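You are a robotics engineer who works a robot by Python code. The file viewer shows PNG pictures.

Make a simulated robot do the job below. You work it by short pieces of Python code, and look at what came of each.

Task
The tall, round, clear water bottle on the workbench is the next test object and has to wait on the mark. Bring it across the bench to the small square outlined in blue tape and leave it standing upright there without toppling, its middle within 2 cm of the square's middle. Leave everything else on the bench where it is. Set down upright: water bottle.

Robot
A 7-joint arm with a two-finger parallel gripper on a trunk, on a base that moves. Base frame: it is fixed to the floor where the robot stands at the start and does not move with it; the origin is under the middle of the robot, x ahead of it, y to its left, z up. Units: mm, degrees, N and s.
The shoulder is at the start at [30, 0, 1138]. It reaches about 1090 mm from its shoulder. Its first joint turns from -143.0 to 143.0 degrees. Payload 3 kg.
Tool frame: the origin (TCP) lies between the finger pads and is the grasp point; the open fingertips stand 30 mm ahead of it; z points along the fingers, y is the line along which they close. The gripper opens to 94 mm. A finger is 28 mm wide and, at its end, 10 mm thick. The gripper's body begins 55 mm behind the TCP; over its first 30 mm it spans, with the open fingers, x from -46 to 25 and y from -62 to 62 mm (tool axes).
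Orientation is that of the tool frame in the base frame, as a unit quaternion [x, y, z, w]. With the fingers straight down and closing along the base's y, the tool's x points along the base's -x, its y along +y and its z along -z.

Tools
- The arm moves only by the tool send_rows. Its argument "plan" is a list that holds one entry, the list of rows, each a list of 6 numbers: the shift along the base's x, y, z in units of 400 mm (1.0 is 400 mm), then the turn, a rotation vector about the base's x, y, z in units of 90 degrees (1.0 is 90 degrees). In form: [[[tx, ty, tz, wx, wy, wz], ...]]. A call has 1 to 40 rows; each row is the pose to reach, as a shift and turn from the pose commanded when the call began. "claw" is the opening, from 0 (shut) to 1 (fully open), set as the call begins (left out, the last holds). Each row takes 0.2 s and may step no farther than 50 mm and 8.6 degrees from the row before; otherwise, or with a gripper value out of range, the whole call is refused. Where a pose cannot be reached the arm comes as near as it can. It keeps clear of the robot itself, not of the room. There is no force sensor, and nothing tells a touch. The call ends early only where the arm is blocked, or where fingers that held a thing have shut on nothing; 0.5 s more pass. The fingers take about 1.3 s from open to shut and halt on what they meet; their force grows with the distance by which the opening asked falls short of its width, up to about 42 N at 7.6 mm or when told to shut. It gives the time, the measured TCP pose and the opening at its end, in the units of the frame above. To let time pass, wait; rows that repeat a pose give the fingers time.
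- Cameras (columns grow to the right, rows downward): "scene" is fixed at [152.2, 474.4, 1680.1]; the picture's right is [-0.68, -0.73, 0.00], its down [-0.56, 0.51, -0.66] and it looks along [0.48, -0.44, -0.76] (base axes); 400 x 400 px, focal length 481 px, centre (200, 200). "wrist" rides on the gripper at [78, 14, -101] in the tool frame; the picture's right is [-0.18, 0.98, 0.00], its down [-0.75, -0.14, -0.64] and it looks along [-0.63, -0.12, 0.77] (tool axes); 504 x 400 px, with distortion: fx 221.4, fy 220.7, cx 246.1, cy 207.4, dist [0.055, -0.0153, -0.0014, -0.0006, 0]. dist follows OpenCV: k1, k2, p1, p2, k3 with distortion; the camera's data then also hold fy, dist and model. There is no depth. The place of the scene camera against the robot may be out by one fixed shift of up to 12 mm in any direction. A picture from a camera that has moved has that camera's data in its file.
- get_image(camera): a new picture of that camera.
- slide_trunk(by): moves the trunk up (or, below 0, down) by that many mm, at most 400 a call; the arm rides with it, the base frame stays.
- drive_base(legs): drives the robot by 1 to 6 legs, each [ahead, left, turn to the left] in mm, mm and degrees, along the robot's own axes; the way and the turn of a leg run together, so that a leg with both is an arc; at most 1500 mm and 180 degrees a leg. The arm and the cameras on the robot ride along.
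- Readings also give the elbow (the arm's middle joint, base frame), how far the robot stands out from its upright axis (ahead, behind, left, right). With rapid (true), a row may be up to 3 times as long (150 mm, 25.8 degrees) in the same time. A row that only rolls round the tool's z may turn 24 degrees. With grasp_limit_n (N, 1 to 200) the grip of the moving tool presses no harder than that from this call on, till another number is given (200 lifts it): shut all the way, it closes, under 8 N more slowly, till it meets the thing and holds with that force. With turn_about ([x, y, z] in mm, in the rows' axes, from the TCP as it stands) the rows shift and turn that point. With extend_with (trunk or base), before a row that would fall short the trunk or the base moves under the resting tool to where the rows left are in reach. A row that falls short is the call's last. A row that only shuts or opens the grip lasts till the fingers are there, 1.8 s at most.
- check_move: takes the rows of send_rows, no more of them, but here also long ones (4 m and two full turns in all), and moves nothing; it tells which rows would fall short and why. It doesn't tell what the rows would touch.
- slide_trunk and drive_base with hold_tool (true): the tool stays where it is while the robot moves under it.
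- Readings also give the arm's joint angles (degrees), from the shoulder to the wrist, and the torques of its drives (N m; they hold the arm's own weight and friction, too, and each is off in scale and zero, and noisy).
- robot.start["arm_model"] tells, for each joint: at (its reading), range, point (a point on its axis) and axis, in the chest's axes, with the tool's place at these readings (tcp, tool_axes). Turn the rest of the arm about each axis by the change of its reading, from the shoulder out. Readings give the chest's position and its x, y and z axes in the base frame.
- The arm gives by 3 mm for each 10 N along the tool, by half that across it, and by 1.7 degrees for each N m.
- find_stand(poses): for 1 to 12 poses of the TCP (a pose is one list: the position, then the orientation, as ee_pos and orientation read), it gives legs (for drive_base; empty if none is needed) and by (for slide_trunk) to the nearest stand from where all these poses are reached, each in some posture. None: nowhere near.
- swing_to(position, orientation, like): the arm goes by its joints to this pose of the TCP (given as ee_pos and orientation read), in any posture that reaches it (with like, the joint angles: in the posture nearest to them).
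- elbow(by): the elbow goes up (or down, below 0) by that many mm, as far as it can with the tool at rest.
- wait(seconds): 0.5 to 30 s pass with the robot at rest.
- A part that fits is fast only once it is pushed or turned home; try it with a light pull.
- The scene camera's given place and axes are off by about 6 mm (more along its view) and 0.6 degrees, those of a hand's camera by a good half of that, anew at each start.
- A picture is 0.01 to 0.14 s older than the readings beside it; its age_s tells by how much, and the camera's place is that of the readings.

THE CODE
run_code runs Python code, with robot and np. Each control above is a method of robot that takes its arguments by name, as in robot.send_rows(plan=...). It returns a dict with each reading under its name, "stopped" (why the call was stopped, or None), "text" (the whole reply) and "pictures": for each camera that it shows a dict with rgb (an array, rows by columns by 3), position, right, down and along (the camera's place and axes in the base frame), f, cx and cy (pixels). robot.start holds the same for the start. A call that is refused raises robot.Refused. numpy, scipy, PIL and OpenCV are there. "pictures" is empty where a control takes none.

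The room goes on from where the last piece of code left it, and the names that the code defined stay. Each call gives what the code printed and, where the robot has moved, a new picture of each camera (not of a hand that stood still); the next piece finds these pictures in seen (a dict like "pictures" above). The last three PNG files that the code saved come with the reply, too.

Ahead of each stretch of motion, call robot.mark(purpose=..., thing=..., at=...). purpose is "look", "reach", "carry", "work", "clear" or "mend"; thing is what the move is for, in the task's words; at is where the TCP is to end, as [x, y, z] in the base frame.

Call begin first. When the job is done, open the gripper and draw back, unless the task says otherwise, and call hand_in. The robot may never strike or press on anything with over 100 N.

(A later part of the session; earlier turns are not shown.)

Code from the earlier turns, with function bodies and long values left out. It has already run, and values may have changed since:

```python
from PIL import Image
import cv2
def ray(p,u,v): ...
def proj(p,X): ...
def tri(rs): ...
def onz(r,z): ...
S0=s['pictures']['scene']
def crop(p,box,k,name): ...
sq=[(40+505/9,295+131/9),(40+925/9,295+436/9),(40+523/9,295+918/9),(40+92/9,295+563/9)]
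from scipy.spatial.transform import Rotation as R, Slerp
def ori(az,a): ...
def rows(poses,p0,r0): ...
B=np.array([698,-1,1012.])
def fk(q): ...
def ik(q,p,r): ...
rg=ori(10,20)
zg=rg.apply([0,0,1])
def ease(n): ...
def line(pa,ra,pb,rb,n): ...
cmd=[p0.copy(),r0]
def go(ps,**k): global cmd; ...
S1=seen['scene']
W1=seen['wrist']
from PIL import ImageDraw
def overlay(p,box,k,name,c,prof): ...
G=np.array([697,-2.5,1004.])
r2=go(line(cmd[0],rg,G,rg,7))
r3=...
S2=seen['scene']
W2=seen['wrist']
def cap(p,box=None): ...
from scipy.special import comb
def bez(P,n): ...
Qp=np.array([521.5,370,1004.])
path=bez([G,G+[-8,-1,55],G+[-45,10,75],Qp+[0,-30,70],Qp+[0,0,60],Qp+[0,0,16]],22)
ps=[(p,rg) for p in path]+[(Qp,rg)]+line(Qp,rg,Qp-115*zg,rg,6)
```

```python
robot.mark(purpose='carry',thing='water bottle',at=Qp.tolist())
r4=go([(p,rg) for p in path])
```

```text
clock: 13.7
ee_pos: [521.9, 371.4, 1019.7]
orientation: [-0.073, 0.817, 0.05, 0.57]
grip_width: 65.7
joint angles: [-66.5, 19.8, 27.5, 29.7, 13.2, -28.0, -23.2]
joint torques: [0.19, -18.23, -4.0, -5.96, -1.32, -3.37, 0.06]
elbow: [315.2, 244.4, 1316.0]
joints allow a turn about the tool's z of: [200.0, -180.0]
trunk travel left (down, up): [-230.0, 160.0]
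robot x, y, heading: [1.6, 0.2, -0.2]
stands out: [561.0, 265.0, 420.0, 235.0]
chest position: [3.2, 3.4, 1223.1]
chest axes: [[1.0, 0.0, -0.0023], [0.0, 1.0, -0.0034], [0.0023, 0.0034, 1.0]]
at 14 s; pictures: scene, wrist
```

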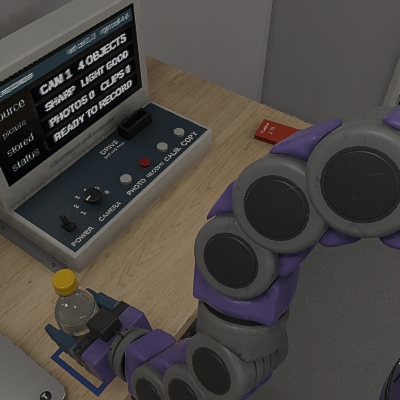

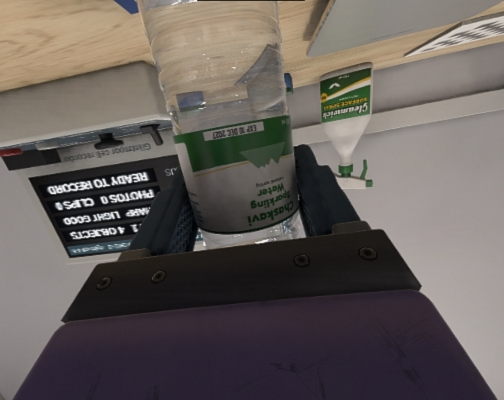

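```python
S3=seen['scene'];W3=seen['wrist']
c0=np.array(cap(S0)[0])+.5;c3=np.array(cap(S3)[0])+.5
print(c0,c3,onz(ray(S0,*c0),1102),onz(ray(S3,*c3),1102+15))
overlay(S3,(30,255,150,400),8,'a.png',[522.8,370.7],[(1126,15),(1050,33)])
a=np.concatenate([W2['rgb'][0:260,120:330],W3['rgb'][0:260,120:330]],1)
Image.fromarray(a).resize((a.shape[1]*4,a.shape[0]*4),Image.BICUBIC).save('b.png')
print((R.from_quat(r4['orientation'])*R.from_quat(r3['orientation']).inv()).as_rotvec(degrees=True))
```

```text
[189.1 111.7] [ 64.8 282.3] [ 697.8   -0.8 1102. ] [ 527.   376.9 1117. ]
[-0.1  0.2  0.3]
at 14 s; pictures: a.png, b.png
```

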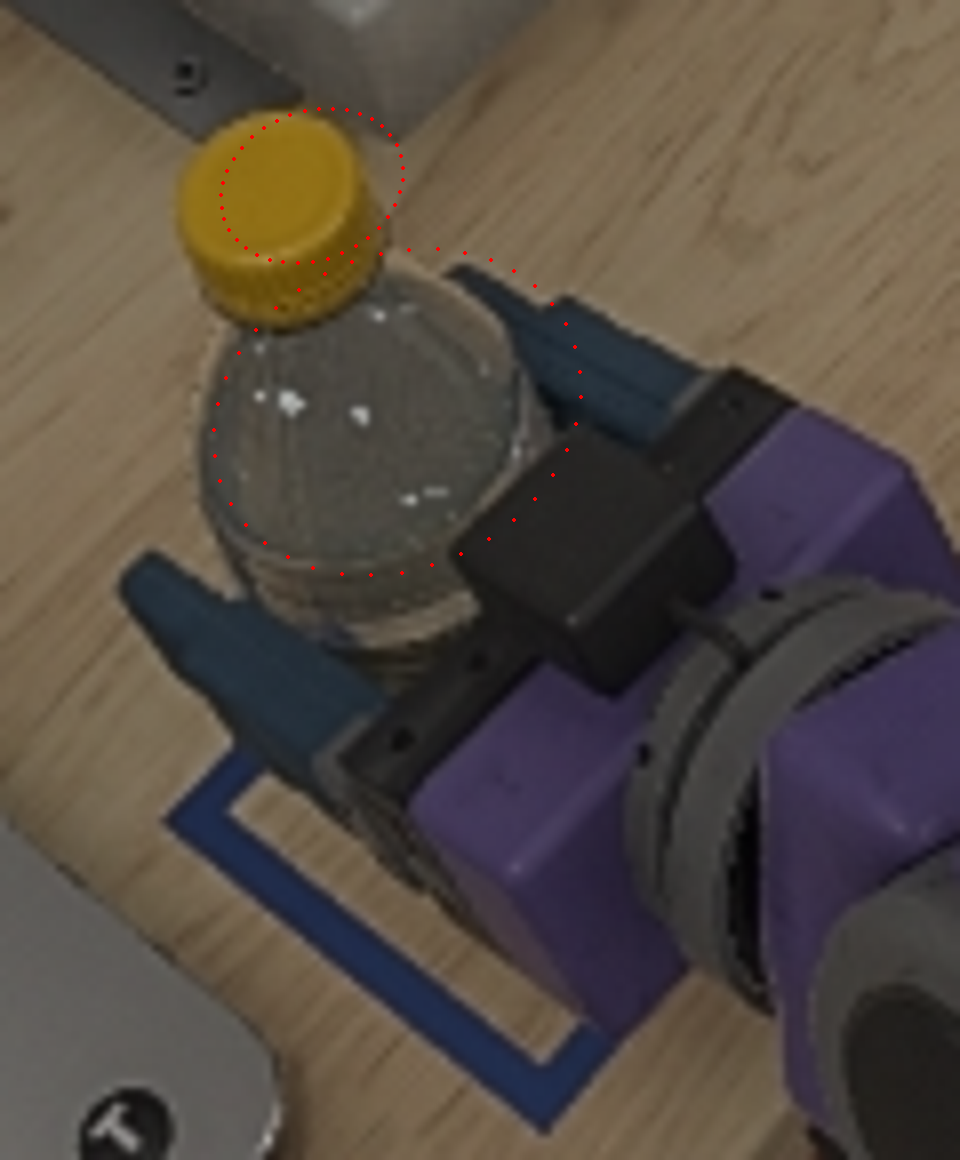

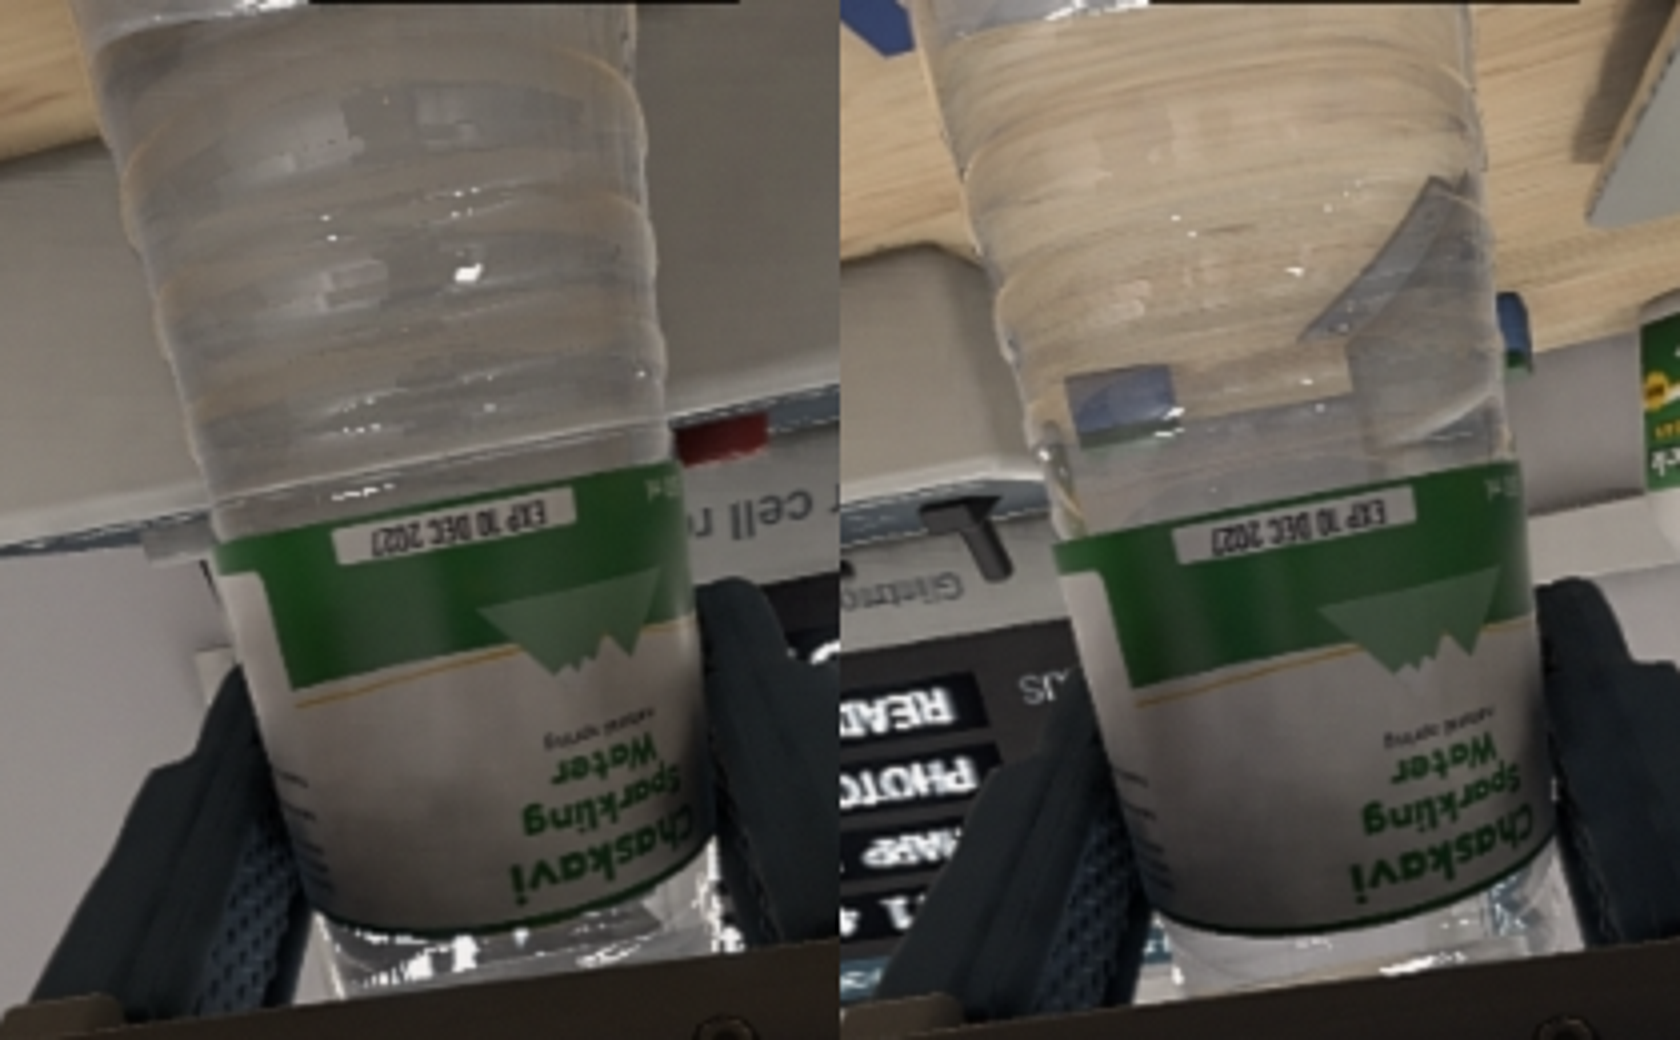

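```python
print(tri([ray(W3,132.5,14.3),ray(S0,*sq[0])]))
Qf=Qp+[-3,-4.5,-1.0]
robot.mark(purpose='carry',thing='water bottle',at=Qf.tolist())
pl=[Qf+[1.8,2.7,14],Qf+[.5,.8,9],Qf+[0,0,4.5],Qf+[0,0,1.5],Qf]
r5=go([(p,rg) for p in pl])
```

```text
(array([582.1, 327.6, 904.8]), [1.8975608627200924, 1.8975608627199934])
clock: 15.2
ee_pos: [516.8, 366.4, 1005.4]
orientation: [-0.073, 0.817, 0.05, 0.57]
grip_width: 65.7
joint angles: [-66.8, 20.6, 27.7, 29.7, 12.0, -28.4, -21.2]
joint torques: [0.19, -18.94, -3.81, -6.16, -1.31, -3.51, 0.05]
elbow: [316.5, 248.6, 1303.0]
joints allow a turn about the tool's z of: [200.0, -180.0]
trunk travel left (down, up): [-230.0, 160.0]
robot x, y, heading: [1.6, 0.2, -0.2]
stands out: [557.0, 265.0, 415.0, 235.0]
chest position: [3.2, 3.5, 1223.1]
chest axes: [[1.0, 0.0, -0.0023], [0.0, 1.0, -0.0034], [0.0023, 0.0034, 1.0]]
at 15 s; pictures: scene, wrist
```

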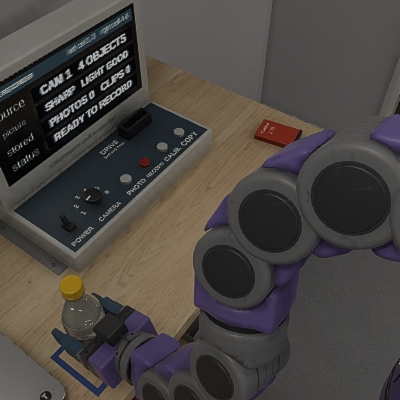

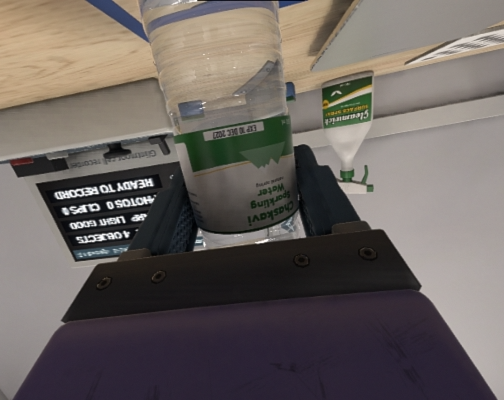

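```python
Qf2=Qf+[0,0,-2.5]
robot.mark(purpose='carry',thing='water bottle',at=Qf2.tolist())
r6=go([(Qf2,rg)])
```

```text
clock: 15.5
ee_pos: [516.7, 365.9, 1004.4]
orientation: [-0.072, 0.816, 0.05, 0.572]
grip_width: 65.7
joint angles: [-67.0, 20.7, 27.7, 29.7, 11.9, -28.4, -21.0]
joint torques: [0.09, -10.27, -2.44, 2.31, -0.55, 0.61, -0.05]
elbow: [314.9, 250.7, 1301.8]
joints allow a turn about the tool's z of: [200.0, -180.0]
trunk travel left (down, up): [-230.0, 160.0]
robot x, y, heading: [1.7, 0.2, -0.2]
stands out: [557.0, 265.0, 414.0, 235.0]
chest position: [2.8, 3.3, 1223.2]
chest axes: [[1.0, 0.0, -0.0019], [0.0, 1.0, -0.0032], [0.0019, 0.0032, 1.0]]
at 16 s; pictures: scene, wrist
```

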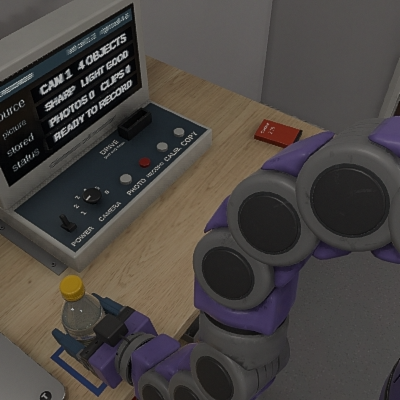

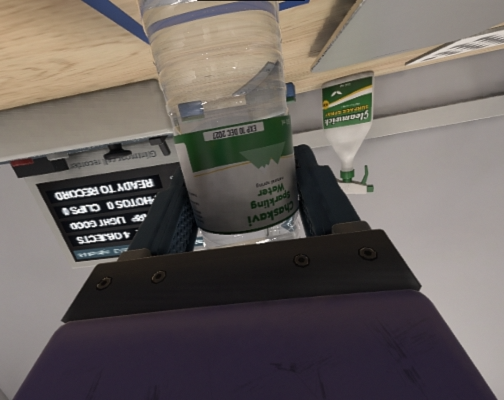

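```python
for L in (150,140,130,120,110,100):
    ps=line(Qf2,rg,Qf2-L*zg,rg,8)
    t=robot.check_move(plan=[rows(ps,*cmd)])['text'];print(L,t[:110])
    if 'every row' in t:break
robot.mark(purpose='clear',thing='water bottle',at=(Qf2-L*zg).tolist())
r7=go([(Qf2,rg)],claw=1.0)
if r7['grip_width']>90:
    r8=go(ps)
```

```text
150 every row is in reach
clock: 16.3
ee_pos: [517.6, 366.9, 1002.7]
orientation: [-0.072, 0.816, 0.049, 0.571]
grip_width: 93.6
joint angles: [-67.3, 20.8, 27.8, 29.5, 12.1, -28.3, -20.9]
joint torques: [0.66, -12.6, -3.09, -1.92, -0.75, -0.88, 0.03]
elbow: [315.8, 250.1, 1301.2]
joints allow a turn about the tool's z of: [200.0, -180.0]
trunk travel left (down, up): [-230.0, 160.0]
robot x, y, heading: [1.6, 0.2, -0.2]
stands out: [559.0, 265.0, 429.0, 235.0]
chest position: [2.7, 3.0, 1223.1]
chest axes: [[1.0, 0.0, -0.0019], [0.0, 1.0, -0.0031], [0.0019, 0.0031, 1.0]]
clock: 18.4
ee_pos: [377.9, 342.9, 1052.1]
orientation: [-0.072, 0.816, 0.05, 0.571]
grip_width: 93.6
joint angles: [-70.5, 17.1, 21.5, 37.1, 31.1, -35.4, -8.6]
joint torques: [0.05, -11.19, -2.14, -0.46, -0.24, -0.93, -0.01]
elbow: [239.5, 279.9, 1347.8]
joints allow a turn about the tool's z of: [170.0, -170.0]
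trunk travel left (down, up): [-230.0, 160.0]
robot x, y, heading: [1.6, 0.3, -0.2]
stands out: [421.0, 265.0, 405.0, 235.0]
chest position: [0.5, 3.2, 1222.4]
chest axes: [[1.0, -0.0001, -0.0014], [0.0001, 1.0, -0.0031], [0.0014, 0.0031, 1.0]]
at 18 s; pictures: scene, wrist
```

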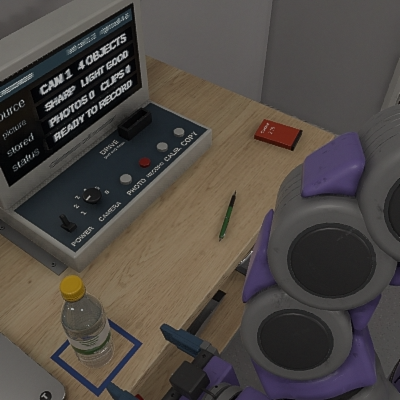

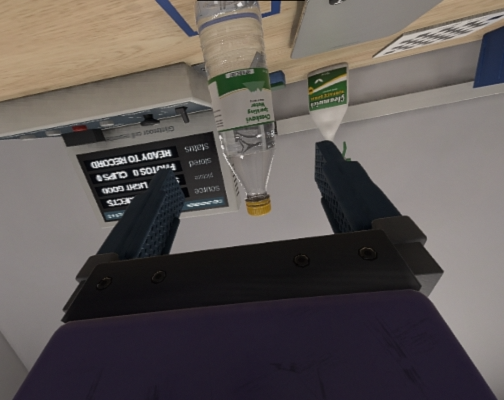

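```python
S4=seen['scene'];W4=seen['wrist']
c4=np.array(cap(S4)[0])+.5
print('cap',onz(ray(S4,*c4),1102),'square',[522.8,370.7])
overlay(S4,(30,265,160,400),8,'a.png',[522.8,370.7],[(895,1),(900,31),(1111,15)])
overlay(W4,(140,0,340,230),5,'b.png',[522.8,370.7],[(965,33),(1012,33),(1111,15)])
d=np.abs(S4['rgb'].astype(int)-S0['rgb']).clip(0,63)*4
Image.fromarray(d.astype(np.uint8)).resize((800,800)).save('c.png')
```

```text
cap [ 522.4  371.9 1102. ] square [522.8, 370.7]
at 18 s; pictures: a.png, b.png, c.png
```

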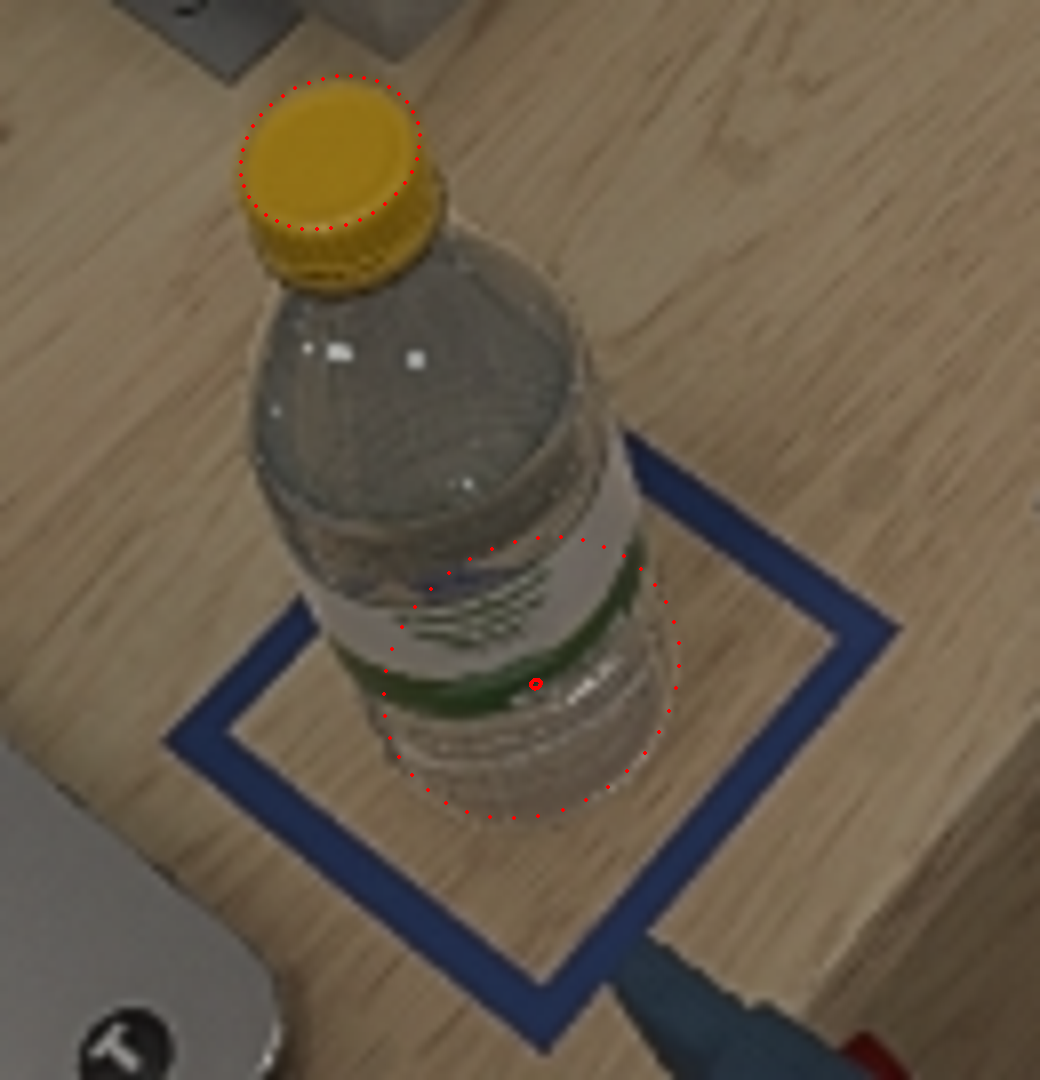

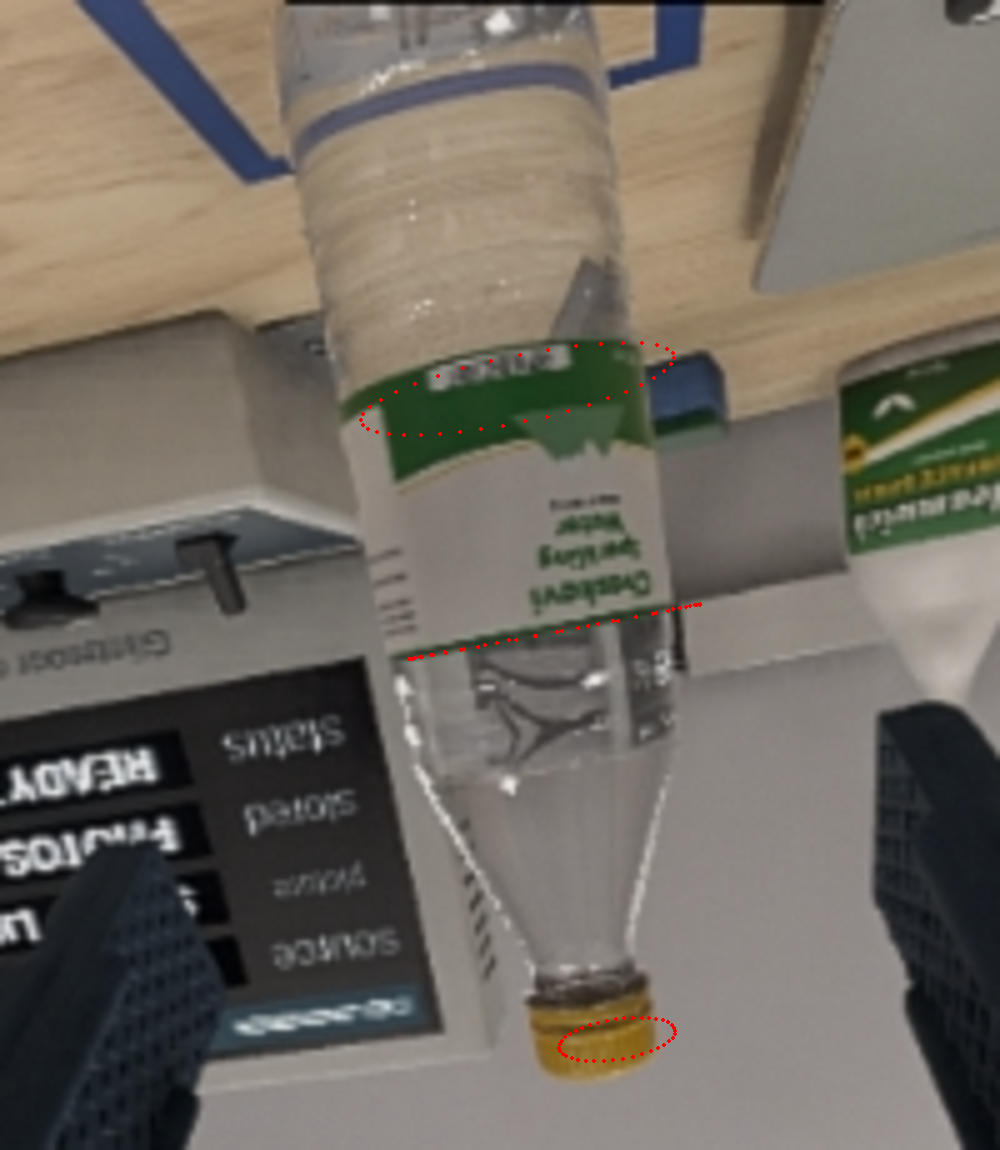

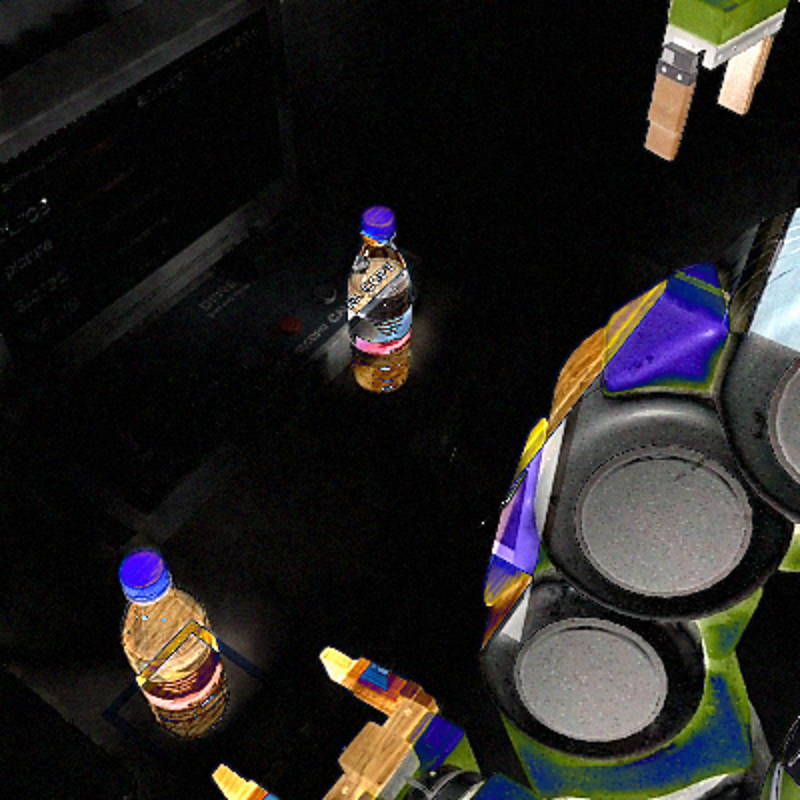

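Request:
hand_in()

```text
Handed in.
```

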